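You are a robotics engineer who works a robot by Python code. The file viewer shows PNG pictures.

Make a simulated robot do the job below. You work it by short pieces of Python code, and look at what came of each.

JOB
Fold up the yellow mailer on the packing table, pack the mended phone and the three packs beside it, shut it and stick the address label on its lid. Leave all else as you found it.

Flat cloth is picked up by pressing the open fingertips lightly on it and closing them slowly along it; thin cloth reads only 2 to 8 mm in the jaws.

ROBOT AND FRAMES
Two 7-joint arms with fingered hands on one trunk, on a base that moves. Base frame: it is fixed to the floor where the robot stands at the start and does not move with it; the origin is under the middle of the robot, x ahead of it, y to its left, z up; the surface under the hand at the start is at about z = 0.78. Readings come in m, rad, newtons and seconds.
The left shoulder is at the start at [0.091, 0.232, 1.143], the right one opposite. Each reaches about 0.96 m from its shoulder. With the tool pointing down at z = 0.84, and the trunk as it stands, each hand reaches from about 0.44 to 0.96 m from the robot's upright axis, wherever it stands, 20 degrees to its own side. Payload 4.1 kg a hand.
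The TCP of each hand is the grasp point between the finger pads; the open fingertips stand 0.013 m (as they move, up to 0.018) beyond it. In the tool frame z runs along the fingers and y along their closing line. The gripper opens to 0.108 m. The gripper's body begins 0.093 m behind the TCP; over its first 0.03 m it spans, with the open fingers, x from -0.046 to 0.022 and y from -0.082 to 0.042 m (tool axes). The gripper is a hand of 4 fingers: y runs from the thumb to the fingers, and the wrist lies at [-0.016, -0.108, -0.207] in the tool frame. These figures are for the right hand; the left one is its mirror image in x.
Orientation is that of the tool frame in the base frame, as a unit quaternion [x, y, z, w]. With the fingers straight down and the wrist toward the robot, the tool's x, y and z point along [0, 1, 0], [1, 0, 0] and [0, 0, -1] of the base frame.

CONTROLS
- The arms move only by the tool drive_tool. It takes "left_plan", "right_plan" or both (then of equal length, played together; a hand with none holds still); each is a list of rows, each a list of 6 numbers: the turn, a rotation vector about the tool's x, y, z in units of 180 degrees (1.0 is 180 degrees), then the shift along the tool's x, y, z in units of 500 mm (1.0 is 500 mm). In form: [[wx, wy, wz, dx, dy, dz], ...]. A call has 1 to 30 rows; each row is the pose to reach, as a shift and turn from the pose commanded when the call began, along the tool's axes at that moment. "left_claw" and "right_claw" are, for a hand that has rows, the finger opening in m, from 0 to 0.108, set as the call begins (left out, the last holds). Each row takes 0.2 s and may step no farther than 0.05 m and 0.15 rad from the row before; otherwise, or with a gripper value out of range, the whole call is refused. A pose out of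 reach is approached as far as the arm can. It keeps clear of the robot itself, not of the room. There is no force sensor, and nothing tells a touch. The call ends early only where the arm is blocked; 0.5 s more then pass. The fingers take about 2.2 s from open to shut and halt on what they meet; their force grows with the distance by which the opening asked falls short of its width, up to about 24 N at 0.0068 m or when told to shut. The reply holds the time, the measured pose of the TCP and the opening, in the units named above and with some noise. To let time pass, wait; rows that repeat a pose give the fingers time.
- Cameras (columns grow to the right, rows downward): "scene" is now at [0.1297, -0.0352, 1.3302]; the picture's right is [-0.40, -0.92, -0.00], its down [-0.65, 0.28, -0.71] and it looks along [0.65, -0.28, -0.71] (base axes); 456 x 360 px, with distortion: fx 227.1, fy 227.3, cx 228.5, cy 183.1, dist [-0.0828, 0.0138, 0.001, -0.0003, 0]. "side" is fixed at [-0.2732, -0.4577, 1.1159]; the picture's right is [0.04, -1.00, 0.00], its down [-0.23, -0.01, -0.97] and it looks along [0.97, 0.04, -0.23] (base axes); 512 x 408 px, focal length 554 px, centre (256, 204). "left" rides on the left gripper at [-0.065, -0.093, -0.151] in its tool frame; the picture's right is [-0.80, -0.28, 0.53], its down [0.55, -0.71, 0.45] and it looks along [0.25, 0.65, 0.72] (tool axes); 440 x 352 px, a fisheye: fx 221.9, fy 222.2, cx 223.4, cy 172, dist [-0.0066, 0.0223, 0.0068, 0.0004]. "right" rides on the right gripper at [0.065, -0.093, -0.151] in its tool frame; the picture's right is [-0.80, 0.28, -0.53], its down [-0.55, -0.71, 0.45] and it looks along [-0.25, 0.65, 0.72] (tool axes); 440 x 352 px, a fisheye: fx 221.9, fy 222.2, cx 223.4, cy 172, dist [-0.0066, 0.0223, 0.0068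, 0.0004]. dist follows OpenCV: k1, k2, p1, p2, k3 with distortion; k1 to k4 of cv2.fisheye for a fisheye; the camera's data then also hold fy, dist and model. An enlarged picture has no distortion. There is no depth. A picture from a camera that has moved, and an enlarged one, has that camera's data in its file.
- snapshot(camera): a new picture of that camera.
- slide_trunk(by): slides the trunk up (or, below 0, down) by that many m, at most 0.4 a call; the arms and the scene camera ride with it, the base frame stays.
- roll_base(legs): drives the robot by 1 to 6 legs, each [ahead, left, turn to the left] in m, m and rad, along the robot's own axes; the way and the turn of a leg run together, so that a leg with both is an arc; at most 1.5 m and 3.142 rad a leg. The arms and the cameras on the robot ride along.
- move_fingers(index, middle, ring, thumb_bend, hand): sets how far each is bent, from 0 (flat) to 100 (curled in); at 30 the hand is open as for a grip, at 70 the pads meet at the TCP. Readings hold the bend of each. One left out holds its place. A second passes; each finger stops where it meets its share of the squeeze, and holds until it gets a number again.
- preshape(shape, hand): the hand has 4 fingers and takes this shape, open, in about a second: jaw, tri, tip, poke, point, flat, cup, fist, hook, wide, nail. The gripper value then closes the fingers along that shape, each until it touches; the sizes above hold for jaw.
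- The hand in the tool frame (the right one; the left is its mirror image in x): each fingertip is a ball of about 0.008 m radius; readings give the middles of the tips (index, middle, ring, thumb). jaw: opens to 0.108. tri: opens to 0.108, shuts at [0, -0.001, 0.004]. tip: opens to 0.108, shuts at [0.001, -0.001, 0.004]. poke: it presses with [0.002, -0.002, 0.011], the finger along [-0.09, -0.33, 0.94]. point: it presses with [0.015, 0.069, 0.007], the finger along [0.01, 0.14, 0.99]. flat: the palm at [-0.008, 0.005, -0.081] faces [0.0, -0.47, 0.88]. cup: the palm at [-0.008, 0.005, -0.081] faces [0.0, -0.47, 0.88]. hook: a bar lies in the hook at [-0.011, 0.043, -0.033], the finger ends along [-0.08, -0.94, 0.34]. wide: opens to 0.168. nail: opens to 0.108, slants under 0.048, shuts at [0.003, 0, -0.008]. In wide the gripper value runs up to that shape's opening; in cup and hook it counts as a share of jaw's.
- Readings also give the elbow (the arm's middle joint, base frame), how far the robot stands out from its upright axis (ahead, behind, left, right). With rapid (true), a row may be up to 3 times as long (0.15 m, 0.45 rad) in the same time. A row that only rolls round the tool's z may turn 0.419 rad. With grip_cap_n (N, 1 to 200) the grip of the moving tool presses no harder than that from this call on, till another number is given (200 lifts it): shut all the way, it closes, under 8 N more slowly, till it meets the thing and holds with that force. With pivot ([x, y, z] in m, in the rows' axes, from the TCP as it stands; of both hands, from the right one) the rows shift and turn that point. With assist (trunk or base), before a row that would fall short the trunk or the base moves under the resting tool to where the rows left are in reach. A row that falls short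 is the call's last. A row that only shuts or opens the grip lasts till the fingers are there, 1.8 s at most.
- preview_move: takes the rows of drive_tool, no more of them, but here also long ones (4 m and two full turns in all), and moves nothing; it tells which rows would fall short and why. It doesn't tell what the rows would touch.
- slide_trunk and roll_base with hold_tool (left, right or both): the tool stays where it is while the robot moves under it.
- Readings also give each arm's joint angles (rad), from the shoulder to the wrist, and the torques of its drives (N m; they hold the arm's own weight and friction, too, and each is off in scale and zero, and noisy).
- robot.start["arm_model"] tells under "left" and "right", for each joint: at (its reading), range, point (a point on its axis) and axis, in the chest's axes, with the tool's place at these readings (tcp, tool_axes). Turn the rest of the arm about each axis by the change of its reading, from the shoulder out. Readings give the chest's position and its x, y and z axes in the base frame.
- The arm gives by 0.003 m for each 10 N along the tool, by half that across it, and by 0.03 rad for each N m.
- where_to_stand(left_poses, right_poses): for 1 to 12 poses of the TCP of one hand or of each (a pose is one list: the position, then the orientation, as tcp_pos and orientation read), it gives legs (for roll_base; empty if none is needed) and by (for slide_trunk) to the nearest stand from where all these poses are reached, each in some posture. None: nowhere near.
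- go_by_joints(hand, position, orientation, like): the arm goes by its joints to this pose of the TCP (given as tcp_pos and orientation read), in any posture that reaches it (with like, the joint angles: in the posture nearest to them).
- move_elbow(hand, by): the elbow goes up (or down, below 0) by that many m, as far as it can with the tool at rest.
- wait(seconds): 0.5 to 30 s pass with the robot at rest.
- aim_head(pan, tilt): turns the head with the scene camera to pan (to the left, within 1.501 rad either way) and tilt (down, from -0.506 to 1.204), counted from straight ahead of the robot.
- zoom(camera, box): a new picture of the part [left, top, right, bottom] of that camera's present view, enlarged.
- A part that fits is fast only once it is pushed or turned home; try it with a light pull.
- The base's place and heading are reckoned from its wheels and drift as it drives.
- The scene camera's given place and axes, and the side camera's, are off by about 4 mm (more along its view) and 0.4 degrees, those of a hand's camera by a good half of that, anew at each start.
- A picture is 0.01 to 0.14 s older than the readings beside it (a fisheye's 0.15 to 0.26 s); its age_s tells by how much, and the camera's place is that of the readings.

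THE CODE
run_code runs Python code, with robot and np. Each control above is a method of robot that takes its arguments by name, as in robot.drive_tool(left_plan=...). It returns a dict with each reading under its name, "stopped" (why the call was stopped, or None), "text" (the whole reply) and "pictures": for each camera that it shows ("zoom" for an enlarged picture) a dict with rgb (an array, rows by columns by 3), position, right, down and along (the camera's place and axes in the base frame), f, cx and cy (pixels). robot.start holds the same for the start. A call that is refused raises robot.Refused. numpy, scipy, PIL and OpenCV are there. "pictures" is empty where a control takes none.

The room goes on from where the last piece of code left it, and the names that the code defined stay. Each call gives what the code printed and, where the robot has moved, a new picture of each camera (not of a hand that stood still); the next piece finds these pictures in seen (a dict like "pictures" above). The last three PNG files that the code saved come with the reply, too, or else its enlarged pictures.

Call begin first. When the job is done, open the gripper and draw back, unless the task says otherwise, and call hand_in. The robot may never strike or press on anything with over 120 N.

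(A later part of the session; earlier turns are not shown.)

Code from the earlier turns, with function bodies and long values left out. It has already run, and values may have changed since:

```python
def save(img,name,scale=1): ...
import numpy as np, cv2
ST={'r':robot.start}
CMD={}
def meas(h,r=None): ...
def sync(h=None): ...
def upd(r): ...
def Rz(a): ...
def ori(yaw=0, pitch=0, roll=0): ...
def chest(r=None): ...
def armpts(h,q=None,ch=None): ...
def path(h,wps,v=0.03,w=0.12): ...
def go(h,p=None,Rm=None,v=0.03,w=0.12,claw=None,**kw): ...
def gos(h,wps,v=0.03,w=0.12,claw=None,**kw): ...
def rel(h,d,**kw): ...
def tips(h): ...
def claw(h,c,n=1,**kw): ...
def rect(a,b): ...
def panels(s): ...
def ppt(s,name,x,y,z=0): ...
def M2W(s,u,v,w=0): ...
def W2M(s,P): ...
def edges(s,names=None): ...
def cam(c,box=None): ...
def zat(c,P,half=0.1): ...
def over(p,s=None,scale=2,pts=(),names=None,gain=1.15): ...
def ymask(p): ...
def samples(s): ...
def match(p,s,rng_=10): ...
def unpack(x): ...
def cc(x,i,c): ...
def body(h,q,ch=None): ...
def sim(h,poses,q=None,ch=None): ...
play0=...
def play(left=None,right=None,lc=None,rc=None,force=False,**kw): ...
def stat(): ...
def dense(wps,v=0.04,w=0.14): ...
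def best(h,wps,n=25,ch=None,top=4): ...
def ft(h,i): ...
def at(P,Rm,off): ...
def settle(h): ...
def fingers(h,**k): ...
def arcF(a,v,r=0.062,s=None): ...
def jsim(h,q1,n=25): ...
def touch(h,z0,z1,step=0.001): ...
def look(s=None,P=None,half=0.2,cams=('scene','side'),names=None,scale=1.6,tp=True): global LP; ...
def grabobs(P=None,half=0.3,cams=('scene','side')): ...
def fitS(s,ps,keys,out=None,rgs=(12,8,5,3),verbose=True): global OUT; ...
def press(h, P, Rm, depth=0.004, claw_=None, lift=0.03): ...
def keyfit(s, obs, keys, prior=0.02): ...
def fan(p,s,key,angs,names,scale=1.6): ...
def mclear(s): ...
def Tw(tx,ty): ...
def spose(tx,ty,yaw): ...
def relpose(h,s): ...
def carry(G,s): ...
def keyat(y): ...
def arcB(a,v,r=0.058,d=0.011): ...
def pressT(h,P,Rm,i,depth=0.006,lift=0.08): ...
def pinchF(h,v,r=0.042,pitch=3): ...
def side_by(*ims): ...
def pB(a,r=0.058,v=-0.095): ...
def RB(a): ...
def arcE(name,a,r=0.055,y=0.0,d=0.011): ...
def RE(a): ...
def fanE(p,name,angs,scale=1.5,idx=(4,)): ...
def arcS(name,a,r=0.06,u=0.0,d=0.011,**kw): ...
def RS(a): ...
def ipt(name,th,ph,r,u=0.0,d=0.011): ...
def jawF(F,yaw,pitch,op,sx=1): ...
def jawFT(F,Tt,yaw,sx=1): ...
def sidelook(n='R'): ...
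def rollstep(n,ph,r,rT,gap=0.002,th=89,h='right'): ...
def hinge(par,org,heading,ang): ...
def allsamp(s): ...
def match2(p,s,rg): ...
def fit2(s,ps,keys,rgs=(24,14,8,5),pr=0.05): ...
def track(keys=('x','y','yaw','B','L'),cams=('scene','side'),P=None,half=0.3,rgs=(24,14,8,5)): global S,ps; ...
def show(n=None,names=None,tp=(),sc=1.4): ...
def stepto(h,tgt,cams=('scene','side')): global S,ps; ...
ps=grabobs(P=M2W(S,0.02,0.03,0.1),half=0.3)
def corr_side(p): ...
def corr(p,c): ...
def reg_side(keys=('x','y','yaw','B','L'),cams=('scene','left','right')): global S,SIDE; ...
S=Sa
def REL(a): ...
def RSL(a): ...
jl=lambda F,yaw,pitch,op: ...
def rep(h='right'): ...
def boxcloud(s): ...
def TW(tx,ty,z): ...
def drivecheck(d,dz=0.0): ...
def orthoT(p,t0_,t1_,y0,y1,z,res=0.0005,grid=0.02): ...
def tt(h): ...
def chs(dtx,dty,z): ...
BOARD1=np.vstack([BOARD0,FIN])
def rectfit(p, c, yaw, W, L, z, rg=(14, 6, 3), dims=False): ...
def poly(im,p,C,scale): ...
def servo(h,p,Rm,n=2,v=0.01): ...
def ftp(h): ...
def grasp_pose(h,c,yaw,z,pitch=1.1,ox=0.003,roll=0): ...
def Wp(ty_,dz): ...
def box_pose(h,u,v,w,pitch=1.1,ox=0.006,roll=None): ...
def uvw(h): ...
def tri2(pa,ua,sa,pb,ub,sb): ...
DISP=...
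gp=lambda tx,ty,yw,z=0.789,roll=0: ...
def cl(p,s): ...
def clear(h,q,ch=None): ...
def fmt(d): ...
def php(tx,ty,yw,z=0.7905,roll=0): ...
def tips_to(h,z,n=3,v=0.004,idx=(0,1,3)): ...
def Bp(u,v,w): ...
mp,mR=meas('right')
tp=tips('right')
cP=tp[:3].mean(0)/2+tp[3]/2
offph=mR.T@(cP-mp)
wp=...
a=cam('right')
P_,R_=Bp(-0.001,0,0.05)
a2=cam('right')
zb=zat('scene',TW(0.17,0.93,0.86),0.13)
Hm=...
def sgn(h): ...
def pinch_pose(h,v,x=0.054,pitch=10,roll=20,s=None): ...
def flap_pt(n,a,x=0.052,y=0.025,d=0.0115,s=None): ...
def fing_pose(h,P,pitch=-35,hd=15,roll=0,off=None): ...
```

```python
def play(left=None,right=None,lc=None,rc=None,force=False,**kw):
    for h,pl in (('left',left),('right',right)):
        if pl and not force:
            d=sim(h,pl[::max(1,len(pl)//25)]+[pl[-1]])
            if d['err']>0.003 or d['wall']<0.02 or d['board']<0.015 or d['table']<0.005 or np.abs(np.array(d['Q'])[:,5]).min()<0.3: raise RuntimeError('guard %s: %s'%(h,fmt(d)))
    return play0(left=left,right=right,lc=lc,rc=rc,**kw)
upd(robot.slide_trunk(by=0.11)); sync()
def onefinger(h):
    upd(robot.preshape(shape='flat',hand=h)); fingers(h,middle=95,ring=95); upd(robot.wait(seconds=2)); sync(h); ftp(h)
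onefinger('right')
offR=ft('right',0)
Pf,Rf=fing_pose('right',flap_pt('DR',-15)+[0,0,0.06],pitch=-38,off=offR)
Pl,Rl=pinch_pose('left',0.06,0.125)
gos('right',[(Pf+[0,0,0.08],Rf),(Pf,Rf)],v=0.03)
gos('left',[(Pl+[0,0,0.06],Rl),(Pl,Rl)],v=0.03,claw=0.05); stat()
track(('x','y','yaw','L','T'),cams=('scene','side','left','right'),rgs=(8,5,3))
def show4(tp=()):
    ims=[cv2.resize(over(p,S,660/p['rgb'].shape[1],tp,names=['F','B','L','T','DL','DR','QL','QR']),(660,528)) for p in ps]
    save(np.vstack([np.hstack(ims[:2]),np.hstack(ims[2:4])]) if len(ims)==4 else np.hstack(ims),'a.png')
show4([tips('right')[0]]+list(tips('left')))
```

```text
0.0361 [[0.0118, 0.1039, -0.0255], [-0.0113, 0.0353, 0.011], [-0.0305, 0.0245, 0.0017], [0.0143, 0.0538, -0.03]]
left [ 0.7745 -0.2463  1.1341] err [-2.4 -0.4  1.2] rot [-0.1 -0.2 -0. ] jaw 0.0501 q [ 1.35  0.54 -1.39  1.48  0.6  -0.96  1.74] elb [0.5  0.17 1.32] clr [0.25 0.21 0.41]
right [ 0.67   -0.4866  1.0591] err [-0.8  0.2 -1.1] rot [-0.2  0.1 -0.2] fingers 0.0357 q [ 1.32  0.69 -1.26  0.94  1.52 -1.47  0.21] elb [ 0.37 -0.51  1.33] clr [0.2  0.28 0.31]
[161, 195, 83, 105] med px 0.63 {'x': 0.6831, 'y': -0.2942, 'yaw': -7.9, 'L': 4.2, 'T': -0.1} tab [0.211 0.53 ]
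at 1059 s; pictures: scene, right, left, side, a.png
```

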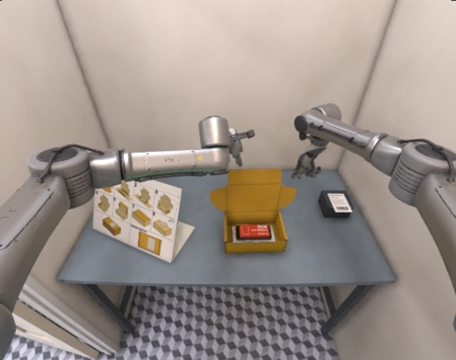

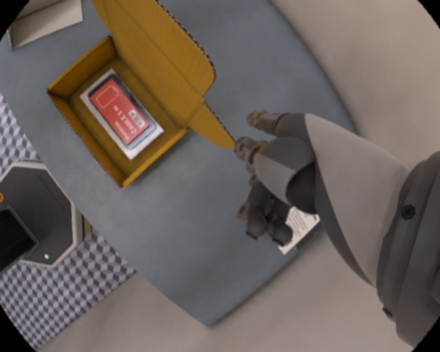

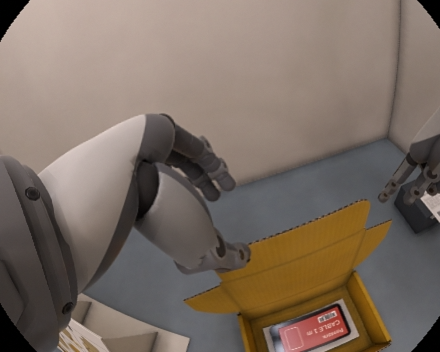

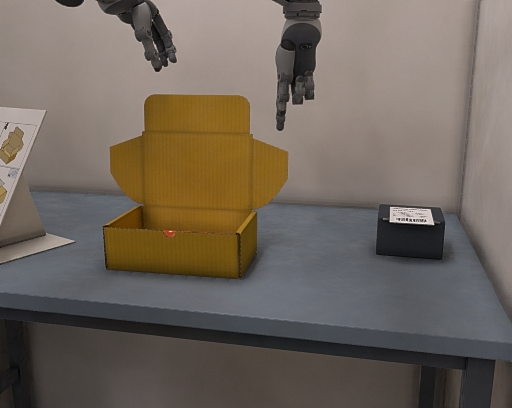

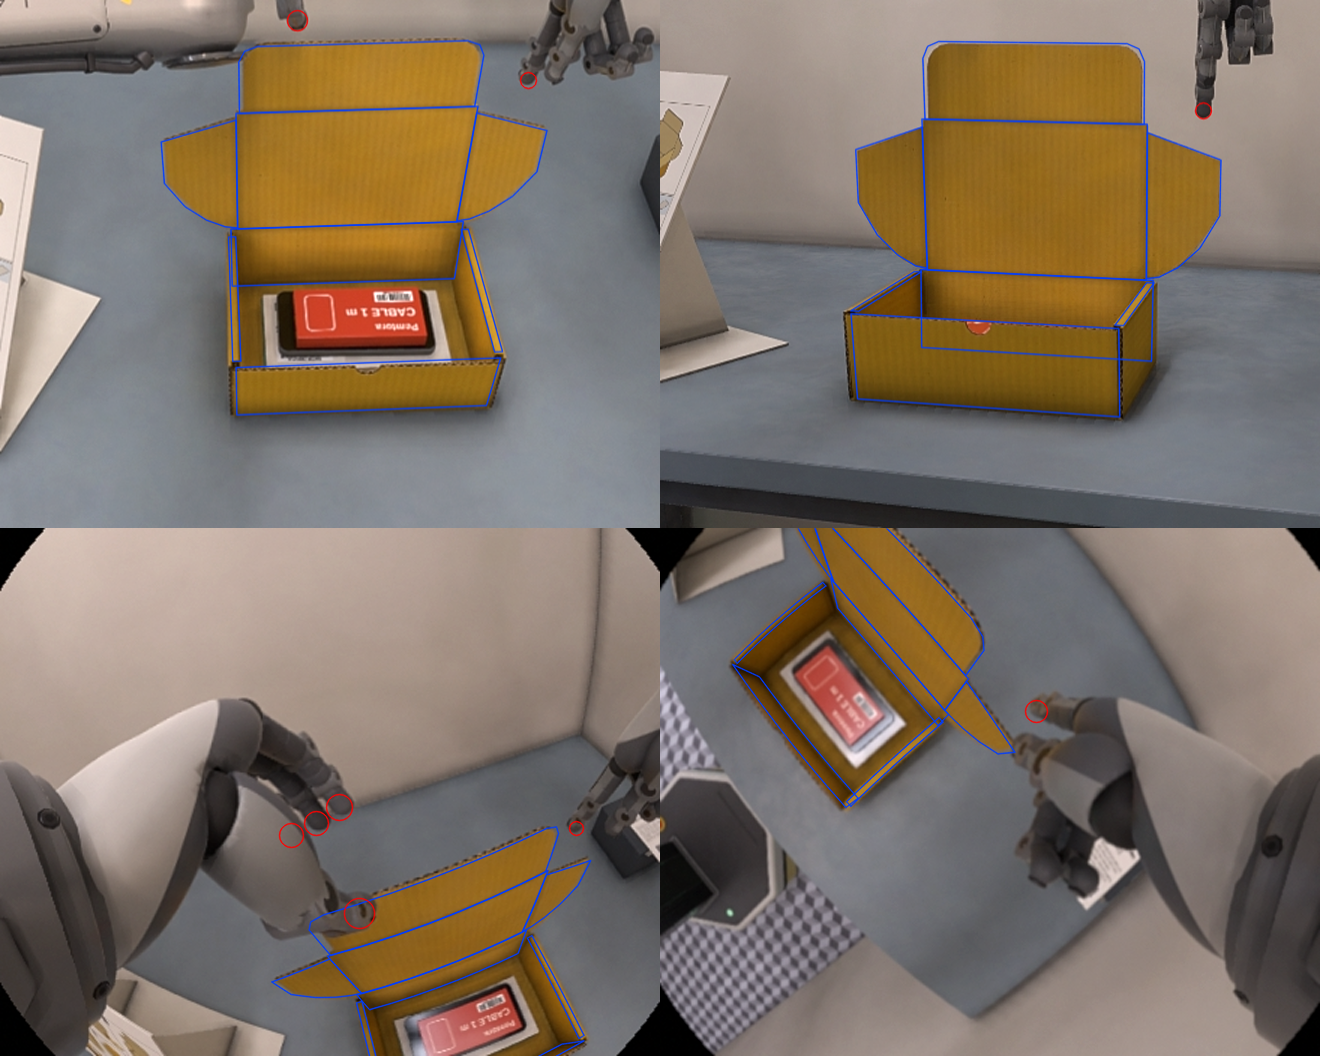

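```python
ftp('right'); uvw('right')
Pl,Rl=pinch_pose('left',0.06,0.053)
go('left',Pl,Rl,v=0.012); claw('left',0.0,4,grip_cap_n=8); ftp('left'); uvw('left'); ftp('right'); stat()
z=zat('side',ppt(S,'L',0.16,-0.04),0.17); save(over(z,S,1.8,list(tips('right'))+list(tips('left')),names=['L','T','DR']),'a.png')
```

```text
0.0357 [[0.0118, 0.1039, -0.0255], [-0.0097, -0.0178, -0.0412], [-0.0259, -0.0202, -0.0511], [0.0143, 0.0538, -0.03]]
right 0.0357 [[0.1048, -0.157, 0.2309], [0.0267, -0.1988, 0.3185], [0.0348, -0.2134, 0.3278], [0.0687, -0.1635, 0.2653]]
0.0007 [[-0.0089, 0.0049, 0.0044], [0.0104, 0.0047, 0.0036], [0.0277, 0.0048, 0.0003], [-0.0015, -0.0099, 0.003]]
left 0.0007 [[0.0917, 0.0513, 0.2782], [0.0915, 0.0697, 0.2723], [0.0911, 0.0871, 0.2694], [0.0769, 0.058, 0.2745]]
0.0357 [[0.0118, 0.1039, -0.0255], [-0.0102, -0.0133, -0.0533], [-0.0254, -0.0156, -0.0589], [0.0143, 0.0538, -0.03]]
left [ 0.7768 -0.2456  1.0625] err [-0.2 -0.4  1.6] rot [-0.1 -0.2 -0.4] jaw 0.0007 q [ 1.25  0.48 -1.42  1.38  0.48 -0.88  1.77] elb [0.49 0.16 1.28] clr [0.26 0.17 0.34]
right [ 0.6702 -0.4864  1.0589] err [-0.6  0.4 -1.3] rot [-0.2  0.1 -0.2] fingers 0.0357 q [ 1.32  0.69 -1.26  0.94  1.52 -1.47  0.21] elb [ 0.37 -0.51  1.33] clr [0.2  0.28 0.31]
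at 1064 s; pictures: scene, left, side, a.png
```

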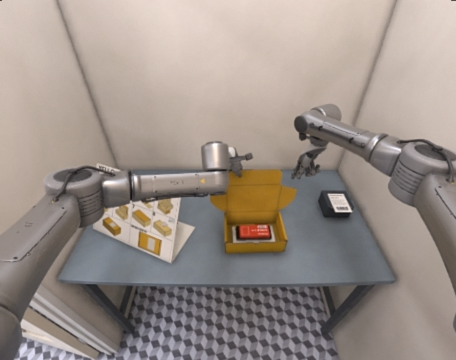

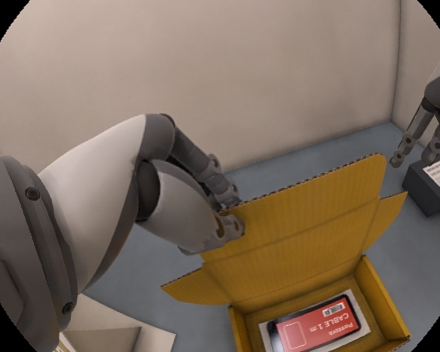

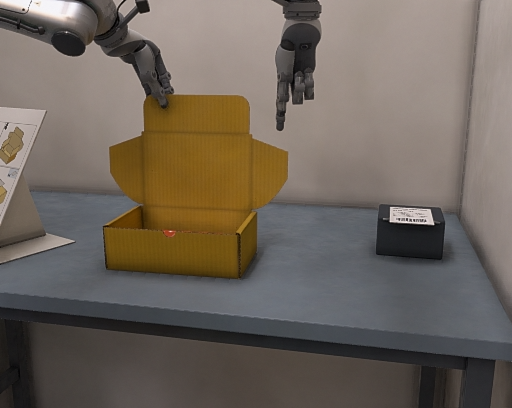

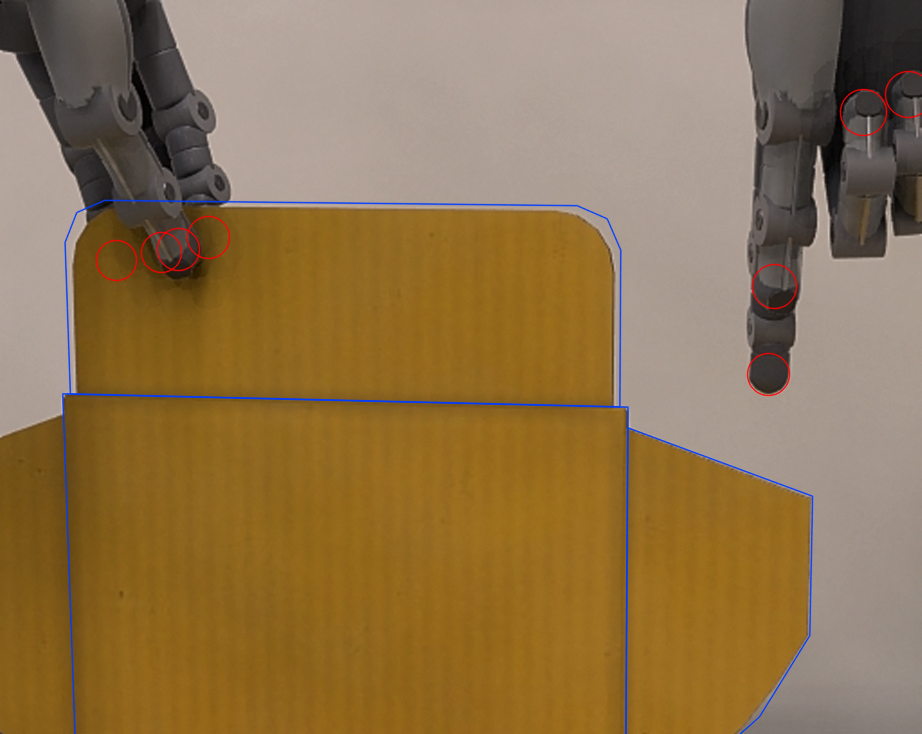

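```python
def sweep(h,n,a0,a1,off,step=6,x=0.051,y=0.028):
    wp=[]
    for a in np.linspace(a0,a1,max(2,int(abs(a1-a0)/step)+1)):
        wp.append(fing_pose(h,flap_pt(n,a,x=x,y=y),pitch=np.interp(a,[60,140],[-38,-31]),off=off))
    return gos(h,wp,v=0.02)
go('right',*fing_pose('right',flap_pt('DR',-12,x=0.051,y=0.028),pitch=-38,off=offR),v=0.012)
sweep('right','DR',-12,100,offR); S['DR']=98; uvw('right')
track(('x','y','yaw','L','T','DR'),cams=('scene','side','left','right'),rgs=(10,6,3)); show4([tips('right')[0]])
```

```text
right 0.0364 [[0.0317, -0.1111, 0.1781], [-0.0429, -0.1511, 0.2665], [-0.0379, -0.1655, 0.2725], [-0.0081, -0.117, 0.2093]]
[62, 107, 34, 42] med px 0.53 {'x': 0.6626, 'y': -0.2622, 'yaw': -22.6, 'L': -3.2, 'T': 15.0, 'DR': 97.8} tab [0.185 0.557]
at 1070 s; pictures: scene, right, side, a.png
```

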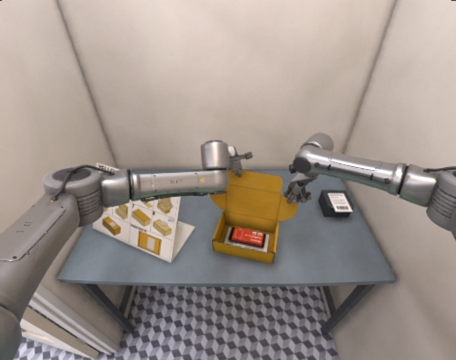

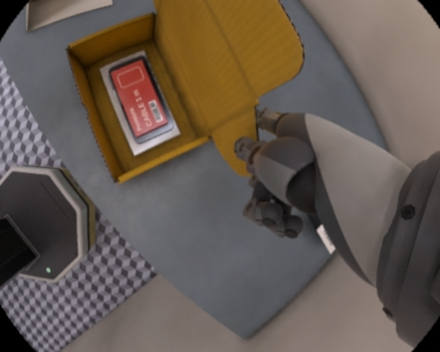

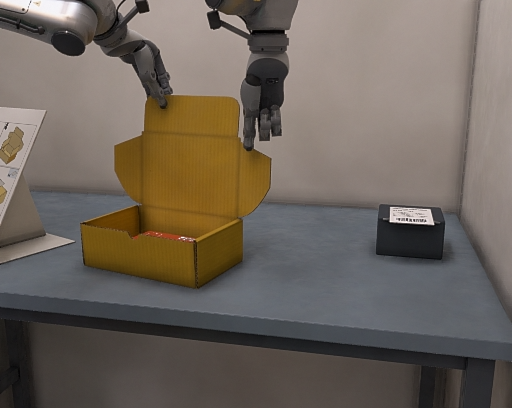

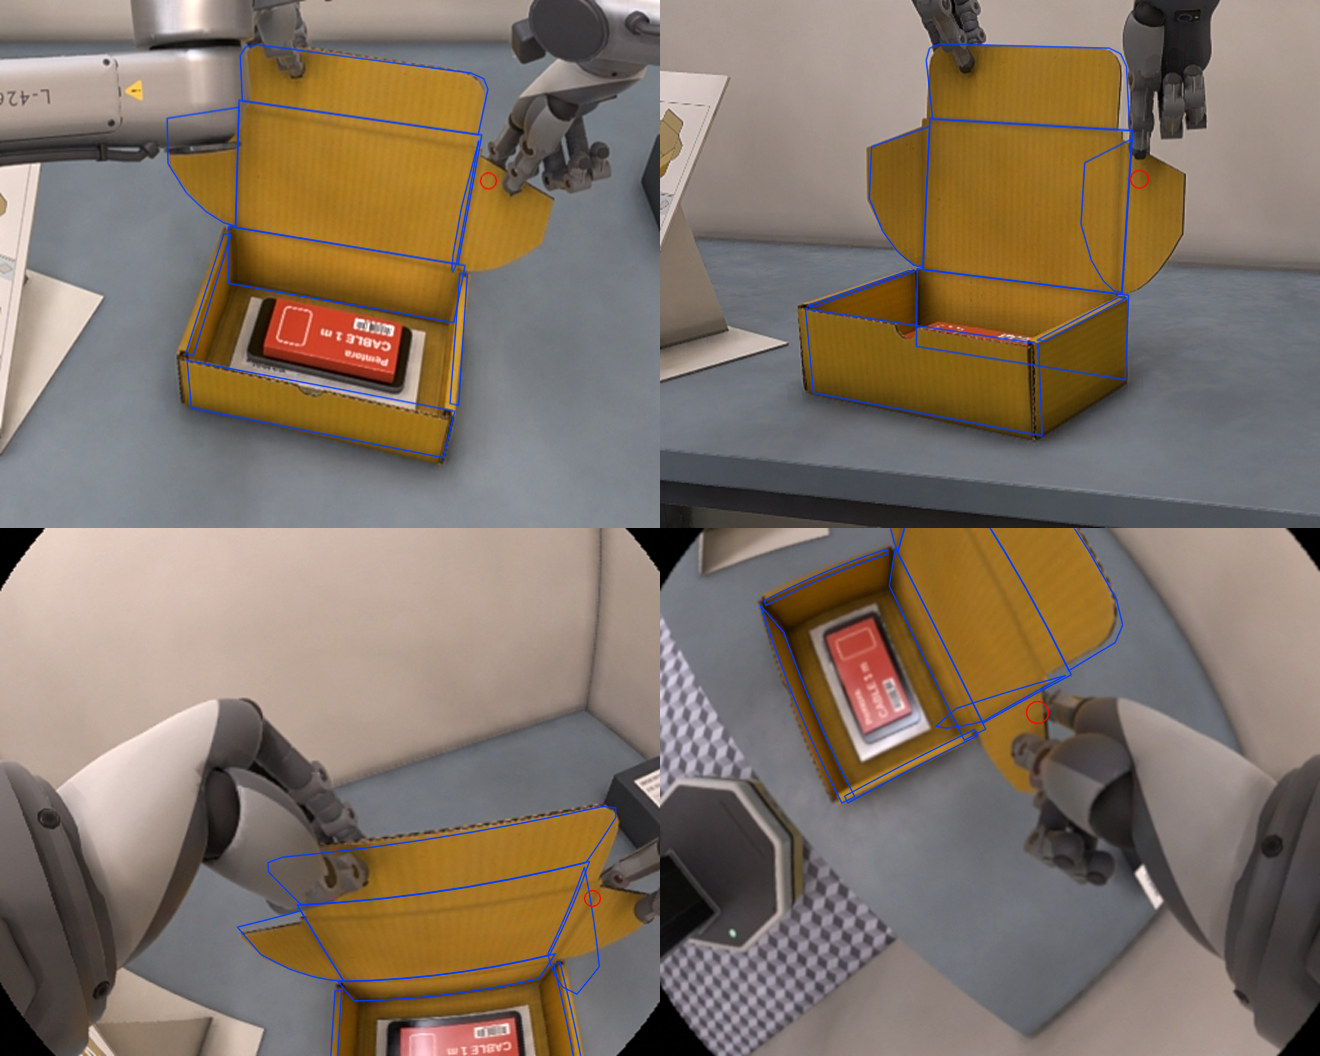

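```python
S['DR']=20
rel('right',Rz(S['yaw'])@np.array([0.018,-0.02,0]),v=0.008); rel('right',Rz(S['yaw'])@np.array([0.0,-0.03,0.07]),v=0.02)
claw('left',0.045,3); rel('left',[0,0,0.05],v=0.015)
S['DR']=12; S['T']=3; S['L']=3
track(('x','y','yaw','L','T','DR','DL'),cams=('scene','side','left','right'),rgs=(16,10,6,3)); show4([tips('right')[0]])
```

```text
[146, 175, 72, 110] med px 0.64 {'x': 0.6569, 'y': -0.2684, 'yaw': -18.6, 'L': 2.9, 'T': -3.8, 'DR': 6.7, 'DL': -2.6} tab [0.18 0.55]
at 1078 s; pictures: scene, right, left, side, a.png
```

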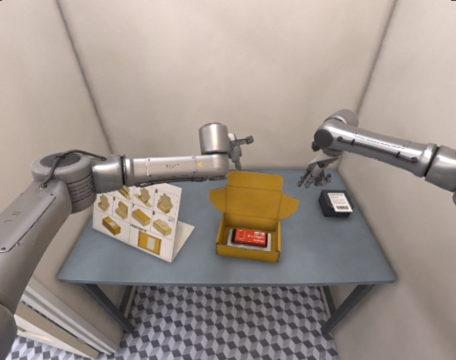

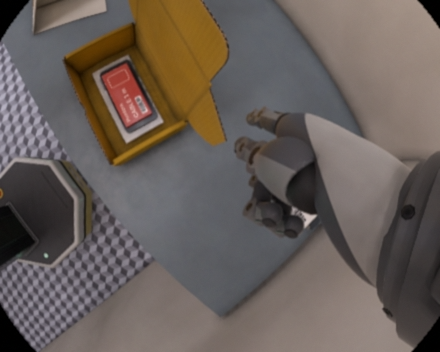

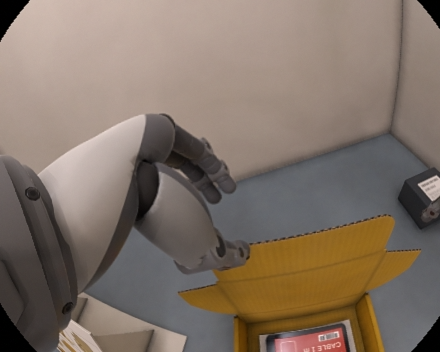

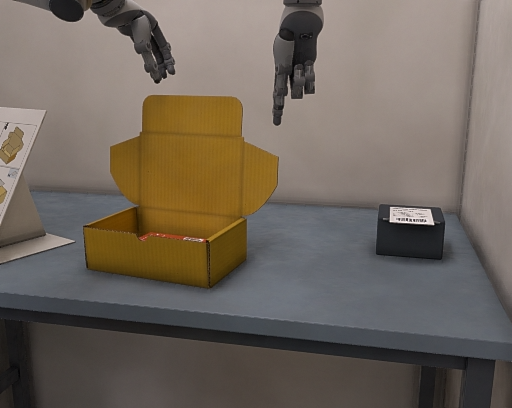

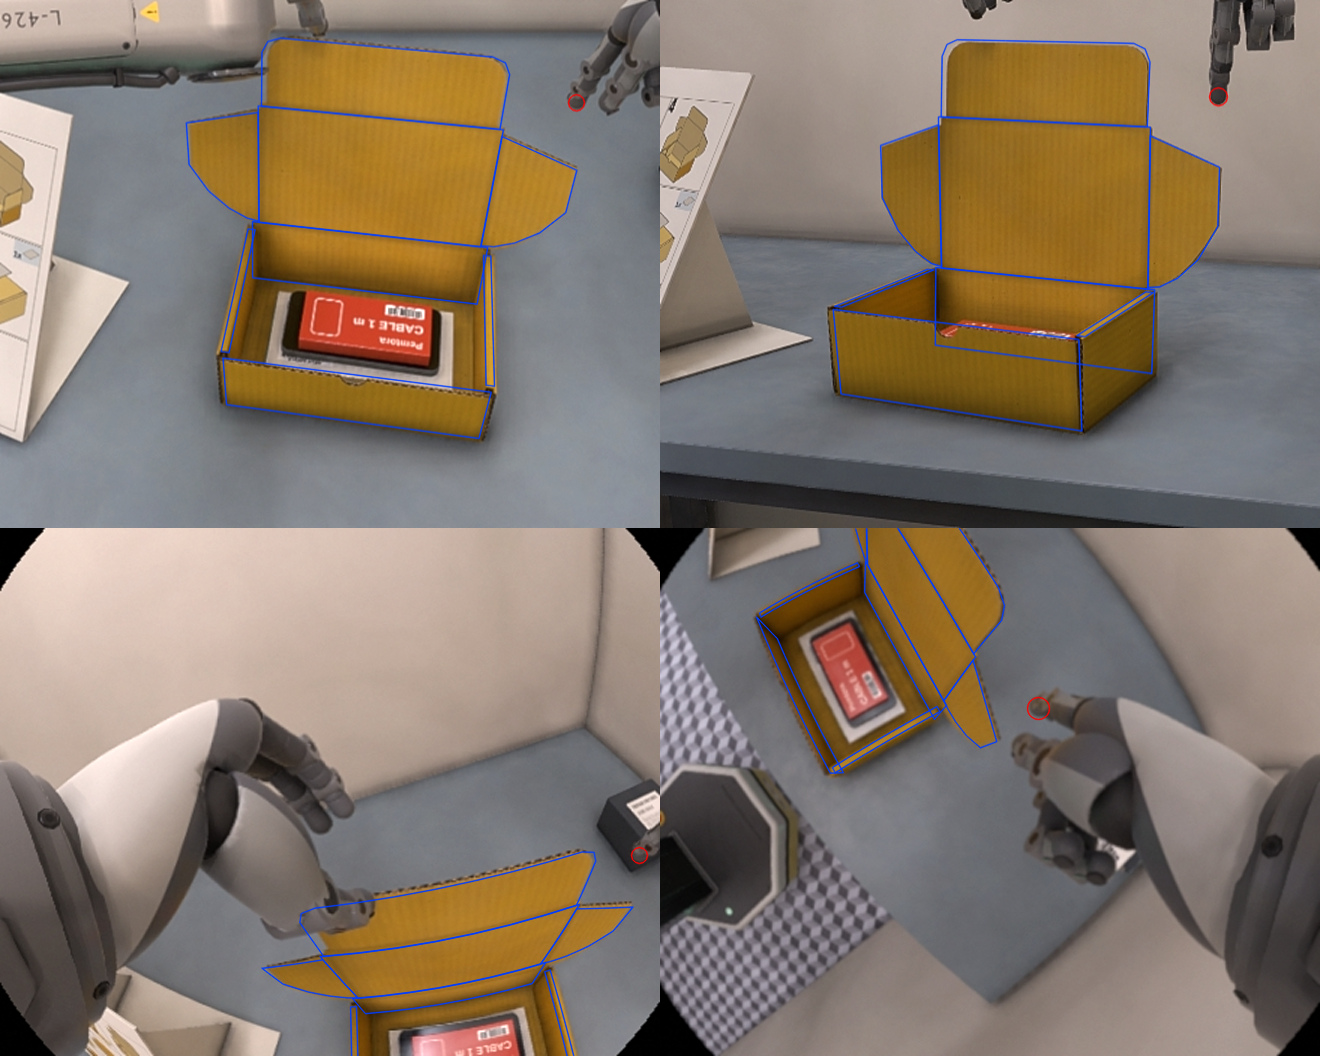

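```python
def strad(h,psi,depth,v0=0.010,s=None):
    # h holds while the other side's flap is folded
    s=s or S; g=sgn(h); F=np.array(ST['r'][h+'_fingertips']); off=(F[2]+F[3])/2
    return at(ppt(s,'T',0.070-depth,-g*v0,-0.0015),ori(s['yaw']-g*psi,0,0),off)
claw('left',0.108,4); ftp('left')
wp=[(strad('left',60,-0.07)[0],ori(S['yaw']-60,0)),strad('left',120,-0.06),strad('left',120,-0.03)]
d=sim('left',path('left',wp+[strad('left',120,0.014),strad('left',110,0.014)])); print(fmt(d),armpts('left',d['q'])[3].round(2))
rel('right',Rz(S['yaw'])@np.array([0,-0.04,0.0]))
gos('left',wp,v=0.025,w=0.13); stat()
go('left',*strad('left',120,0.014),v=0.01); uvw('left')
ps=[zat('scene',ppt(S,'T',0.03,0),0.2),zat('side',ppt(S,'T',0.03,0),0.2),cam('left'),cam('right')]; show4(list(tips('left')))
```

```text
0.1057 [[-0.0078, 0.0573, 0.0052], [0.0089, 0.0614, 0.0054], [0.0279, 0.062, 0.0011], [0.0075, -0.0607, 0.0024]]
err 0.067 lim 0.202 wall 0.253 board 0.186 table 0.342 q6min 0.56 q [ 1.51 -0.03 -0.73  0.24  1.61 -1.49 -1.59] [ 0.45 -0.05  1.34]
Traceback (most recent call last):
  File "code178", line 9, in <module>
    gos('left',wp,v=0.025,w=0.13); stat()
    ~~~^^^^^^^^^^^^^^^^^^^^^^^^^^
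  File "code174", line 5, in play
    if d['err']>0.003 or d['wall']<0.02 or d['board']<0.015 or d['table']<0.005 or np.abs(np.array(d['Q'])[:,5]).min()<0.3: raise RuntimeError('guard %s: %s'%(h,fmt(d)))
                                                                                                                            ^^^^^^^^^^^^^^^^^^^^^^^^^^^^^^^^^^^^^^^^^^^^^
RuntimeError: guard left: err 0.067 lim 0.199 wall 0.254 board 0.204 table 0.385 q6min 0.56 q [ 1.57 -0.02 -0.7   0.23  1.59 -1.62 -1.7 ]
at 1080 s; pictures: scene, right, left, side
```

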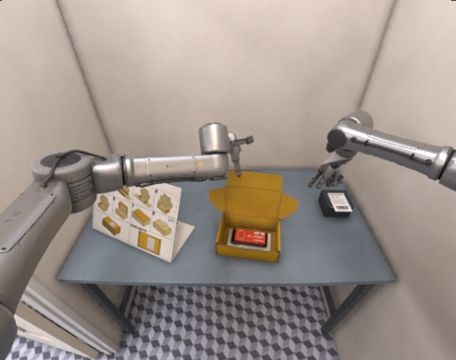

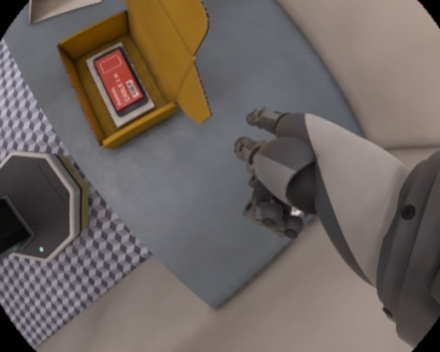

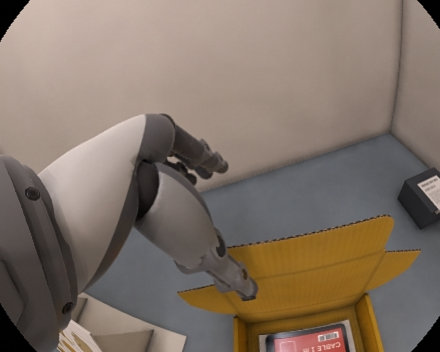

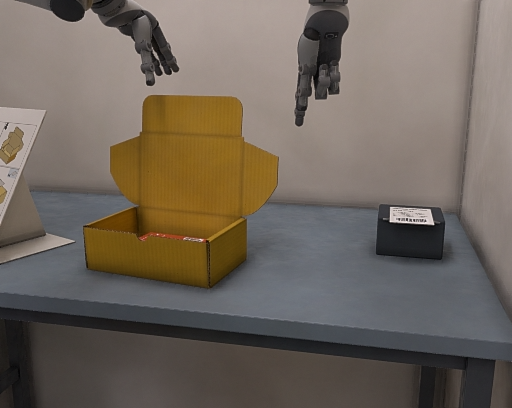

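```python
c0,C0=chest()
offL=offR*[-1,1,1]
FT={'left':np.array(ST['r']['left_fingertips']),'right':np.array(ST['r']['left_fingertips'])*[-1,1,1]}
def strad(h,psi,depth,v0=0.010,s=None):
    s=s or S; g=sgn(h); F=FT[h]; off=(F[2]+F[3])/2
    return at(ppt(s,'T',0.070-depth,-g*v0,-0.0015),ori(s['yaw']-g*psi,0,0),off)
for dtx,dty in ((0.14,0),(0.14,-0.05),(0.18,-0.03)):
    ch=chs(dtx,dty,c0[2]); print('--',dtx,dty)
    for hp,hf,n in (('left','right','DR'),('right','left','DL')):
        d=sim(hp,dense([CMD[hp],strad(hp,60,-0.07),strad(hp,120,-0.06),strad(hp,110,0.014)]),None,ch); print(hp,'hold',fmt(d))
        d=sim(hf,dense([CMD[hf]]+[fing_pose(hf,flap_pt(n,a)) for a in (-10,30,60,90,110)]),None,ch); print(hf,'fold',fmt(d))
```

```text
-- 0.14 0
left hold err 0.000 lim 0.564 wall 0.198 board 0.191 table 0.341 q6min 0.54 q [ 1.46  0.38 -1.34  1.22  2.08 -1.13 -1.11]
right fold err 0.000 lim 0.287 wall 0.005 board 0.230 table 0.244 q6min 1.31 q [ 0.99  1.09 -1.29  2.22  1.19 -1.39  1.24]
right hold err 0.000 lim 0.420 wall 0.005 board 0.230 table 0.320 q6min 0.97 q [ 1.15  0.81 -1.07  1.64  1.84 -1.15 -0.85]
left fold err 0.000 lim 0.531 wall 0.165 board 0.046 table 0.245 q6min 1.09 q [ 1.39  0.71 -1.62  1.97  1.33 -1.21  1.17]
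-- 0.14 -0.05
left hold err 0.000 lim 0.496 wall 0.204 board 0.195 table 0.341 q6min 0.50 q [ 1.44  0.49 -1.37  1.33  2.12 -1.11 -1.14]
right fold err 0.000 lim 0.293 wall -0.027 board 0.230 table 0.244 q6min 1.35 q [ 1.03  0.97 -1.31  2.2   1.18 -1.43  1.34]
right hold err 0.000 lim 0.408 wall -0.027 board 0.230 table 0.320 q6min 0.98 q [ 1.19  0.72 -1.11  1.62  1.8  -1.12 -0.78]
left fold err 0.000 lim 0.482 wall 0.179 board 0.046 table 0.245 q6min 1.03 q [ 1.39  0.83 -1.66  2.03  1.33 -1.16  1.12]
-- 0.18 -0.03
left hold err 0.000 lim 0.399 wall 0.193 board 0.187 table 0.341 q6min 0.49 q [ 1.46  0.52 -1.42  1.5   2.09 -1.   -1.02]
right fold err 0.000 lim 0.166 wall -0.030 board 0.230 table 0.244 q6min 1.34 q [ 0.98  1.05 -1.31  2.34  1.13 -1.43  1.38]
right hold err 0.000 lim 0.275 wall -0.030 board 0.230 table 0.320 q6min 0.96 q [ 1.16  0.83 -1.13  1.8   1.78 -1.06 -0.71]
left fold err 0.000 lim 0.369 wall 0.158 board 0.046 table 0.245 q6min 1.10 q [ 1.36  0.81 -1.64  2.14  1.26 -1.21  1.25]
at 1080 s; pictures: none, as the robot has not moved
```

```python
rel('left',[0,0,0.03]); upd(robot.move_elbow(hand='right',by=-0.13)); sync('right'); stat()
upd(robot.roll_base(legs=[[0.12,0,0]],hold_tool='both')); sync(); stat()
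reg_side(); track(('x','y','yaw','L','T','DR','DL'),cams=('scene','side','left','right'),rgs=(8,5,3))
wp=[strad('left',60,-0.07),strad('left',120,-0.06),strad('left',120,-0.03)]
gos('left',wp,v=0.025,w=0.13); stat()
go('left',*strad('left',120,0.014),v=0.01); uvw('left')
ps=[zat('scene',ppt(S,'T',0.03,0),0.2),zat('side',ppt(S,'T',0.03,0),0.2),cam('left'),cam('right')]; show4(list(tips('left')))
```

```text
left [ 0.775  -0.2449  1.143 ] err [-2.   0.3  2.1] rot [ 0.1 -0.   0.2] jaw 0.1057 q [ 1.37  0.55 -1.39  1.49  0.62 -0.97  1.74] elb [0.5  0.17 1.33] clr [0.25 0.22 0.42]
right [ 0.587  -0.5207  1.0691] err [0. 0. 0.] rot [0. 0. 0.] fingers 0.0358 q [ 0.87  0.74 -0.52  1.44  1.03 -1.85  0.26] elb [ 0.28 -0.56  1.21] clr [0.13 0.27 0.32]
left [ 0.7792 -0.2437  1.1434] err [0. 0. 0.] rot [0. 0. 0.] jaw 0.1057 q [ 1.29  0.66 -1.39  1.93  0.48 -1.25  1.94] elb [0.61 0.2  1.32] clr [0.2  0.22 0.42]
right [ 0.5914 -0.5201  1.0698] err [0. 0. 0.] rot [0. 0. 0.] fingers 0.0358 q [ 0.59  0.86 -0.37  1.95  1.1  -1.98  0.47] elb [ 0.31 -0.63  1.17] clr [0.07 0.27 0.32]
[155, 76, 128] med px 0.69 {'x': 0.6593, 'y': -0.2688, 'yaw': -18.7, 'B': 85.4, 'L': 1.9} tab [0.183 0.55 ]
[191] med px 0.60 {'x': 0.6549, 'y': -0.2688, 'yaw': -18.9} tab [0.178 0.55 ]
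side shift at box [ 0.0044 -0.      0.1689]
[141, 180, 72, 114] med px 0.59 {'x': 0.6592, 'y': -0.2688, 'yaw': -18.7, 'L': 1.9, 'T': -4.0, 'DR': 6.3, 'DL': -2.8} tab [0.183 0.55 ]
left [ 0.7397 -0.2955  1.105 ] err [ 0.7  0.8 -0.3] rot [-0.2  0.2  0. ] jaw 0.1057 q [ 1.49  0.28 -1.2   0.99  2.09 -1.4  -1.33] elb [0.61 0.03 1.35] clr [0.27 0.24 0.39]
right [ 0.591  -0.5202  1.0701] err [-0.4 -0.1  0.3] rot [ 0.2  0.  -0. ] fingers 0.0358 q [ 0.59  0.85 -0.37  1.95  1.1  -1.98  0.47] elb [ 0.31 -0.63  1.17] clr [0.07 0.27 0.32]
left 0.1057 [[0.0448, -0.0443, 0.2732], [0.0572, -0.0562, 0.273], [0.0734, -0.0662, 0.2773], [0.1171, 0.0502, 0.2754]]
at 1093 s; pictures: scene, right, left, side, a.png
```

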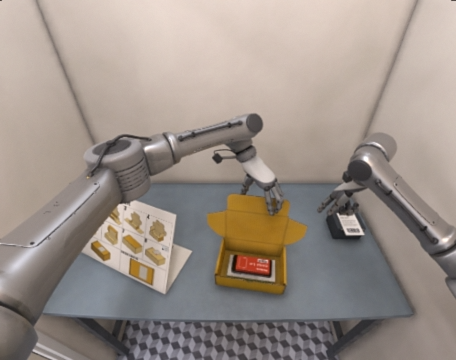

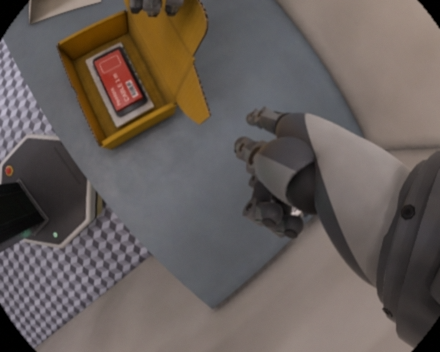

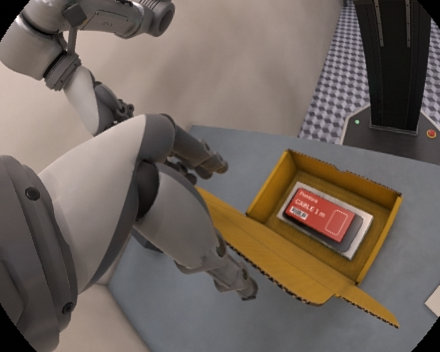

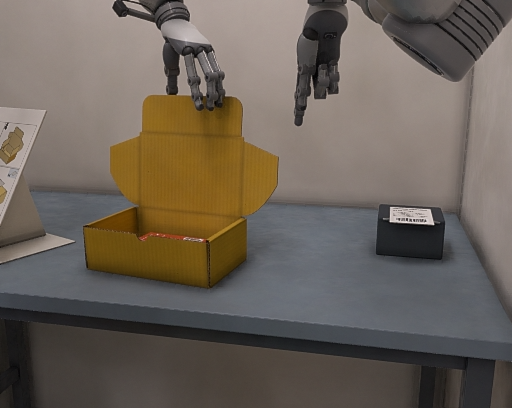

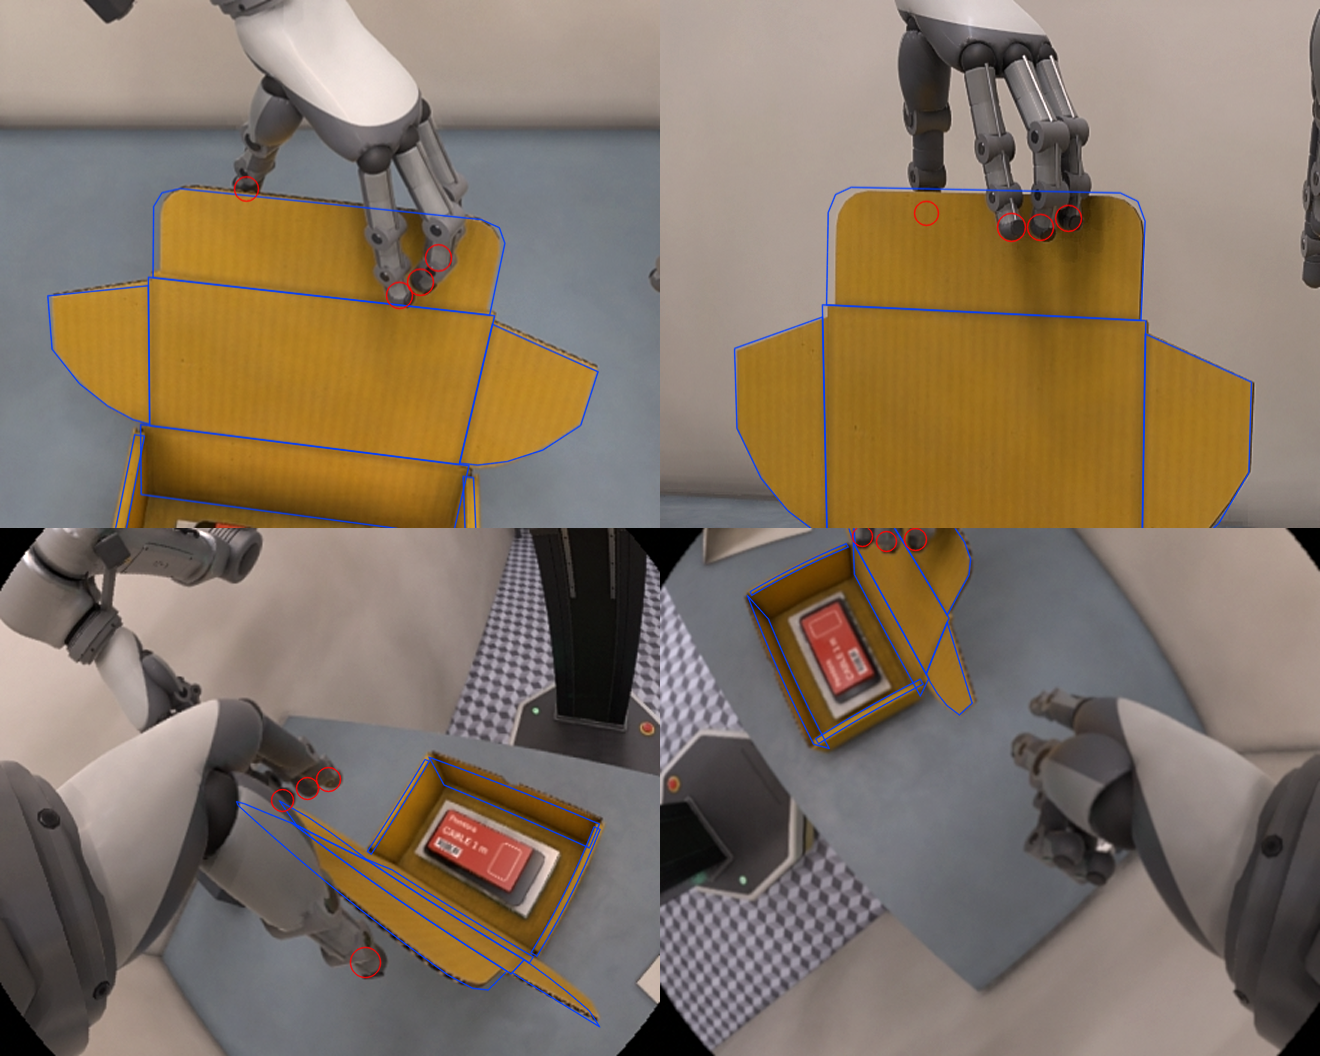

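```python
go('left',*strad('left',108,0.016),v=0.005,w=0.04); uvw('left')
def sweep(h,n,a0,a1,off,step=6,x=0.054,y=0.026):
    wp=[]
    for a in np.linspace(a0,a1,max(2,int(abs(a1-a0)/step)+1)):
        wp.append(fing_pose(h,flap_pt(n,a,x=x,y=y),pitch=np.interp(a,[60,140],[-35,-31]),off=off))
    return gos(h,wp,v=0.02)
Pf,Rf=fing_pose('right',flap_pt('DR',-10,x=0.054,y=0.026),pitch=-35,off=offR)
gos('right',[(Pf+[0,0,0.055],Rf),(Pf,Rf)],v=0.015); stat()
sweep('right','DR',-10,55,offR); S['DR']=50; uvw('right')
track(('x','y','yaw','L','T','DR'),cams=('scene','side','left','right'),rgs=(14,8,5,3)); show4([tips('right')[0]])
```

```text
left 0.1057 [[0.0523, -0.0552, 0.2698], [0.0668, -0.0643, 0.2695], [0.0842, -0.07, 0.275], [0.1052, 0.0534, 0.2739]]
left [ 0.7321 -0.2975  1.0614] err [ 0.7 -0.2  1.8] rot [ 0.3  0.  -0.3] jaw 0.1037 q [ 1.44  0.34 -1.29  1.14  2.05 -1.17 -1.12] elb [0.62 0.06 1.33] clr [0.3  0.2  0.34]
right [ 0.6076 -0.4583  0.9951] err [ 0.3  0.5 -0.5] rot [0.  0.3 0.2] fingers 0.0358 q [ 0.68  0.91 -0.75  1.92  1.11 -1.68  0.82] elb [ 0.33 -0.63  1.2 ] clr [0.07 0.23 0.25]
right 0.0371 [[0.0508, -0.1478, 0.177], [-0.0243, -0.1906, 0.2654], [-0.0192, -0.205, 0.2713], [0.0099, -0.1562, 0.208]]
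[129, 163, 64, 97] med px 0.57 {'x': 0.6569, 'y': -0.2691, 'yaw': -18.3, 'L': 3.1, 'T': -4.6, 'DR': 52.3} tab [0.18 0.55]
at 1100 s; pictures: scene, right, left, side, a.png
```

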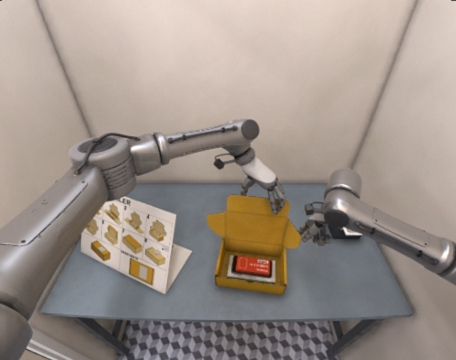

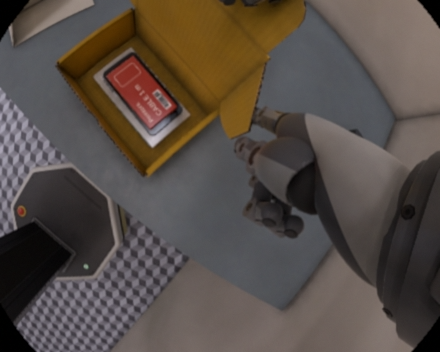

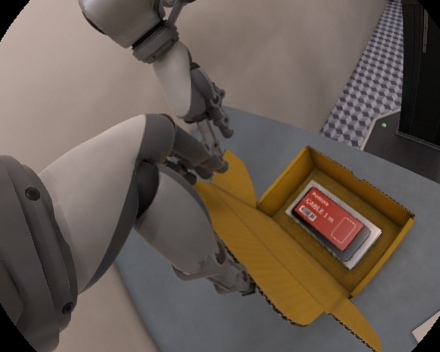

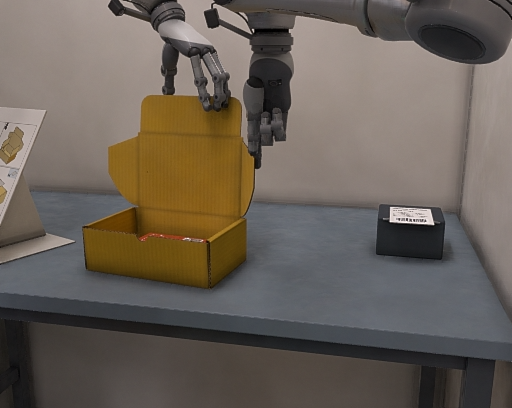

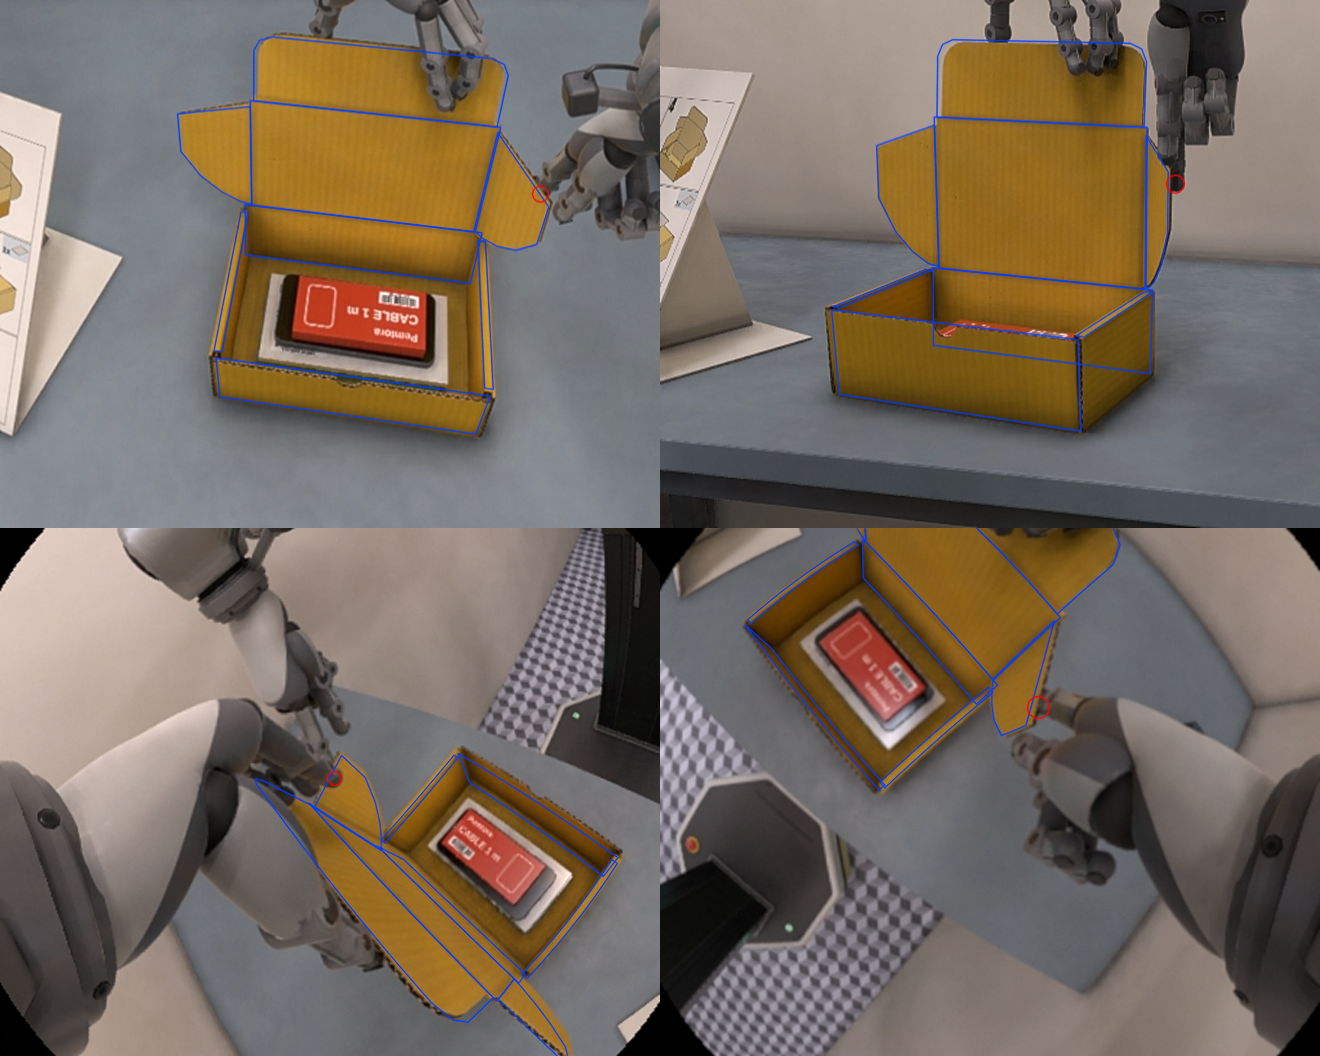

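```python
sweep('right','DR',55,102,offR); S['DR']=98; uvw('right')
track(('x','y','yaw','L','T','DR'),cams=('scene','side','left','right'),rgs=(14,8,5,3)); show4([tips('right')[0]]); stat()
```

```text
right 0.0359 [[0.0301, -0.109, 0.1753], [-0.0461, -0.1505, 0.2619], [-0.0412, -0.1649, 0.2679], [-0.0101, -0.1159, 0.2057]]
[121, 159, 60, 81] med px 0.57 {'x': 0.6571, 'y': -0.2684, 'yaw': -18.0, 'L': 3.5, 'T': -6.0, 'DR': 99.7} tab [0.181 0.55 ]
left [ 0.7322 -0.2974  1.0614] err [ 0.8 -0.1  1.8] rot [ 0.1  0.3 -0.7] jaw 0.102 q [ 1.44  0.34 -1.29  1.14  2.05 -1.17 -1.13] elb [0.61 0.06 1.34] clr [0.3  0.2  0.34]
right [ 0.5487 -0.3862  0.9941] err [-0.7 -0.8 -0.2] rot [-0.   0.2 -0.5] fingers 0.0359 q [ 0.61  0.88 -0.79  2.19  1.01 -1.74  1.06] elb [ 0.31 -0.62  1.17] clr [0.07 0.29 0.25]
at 1105 s; pictures: scene, right, side, a.png
```

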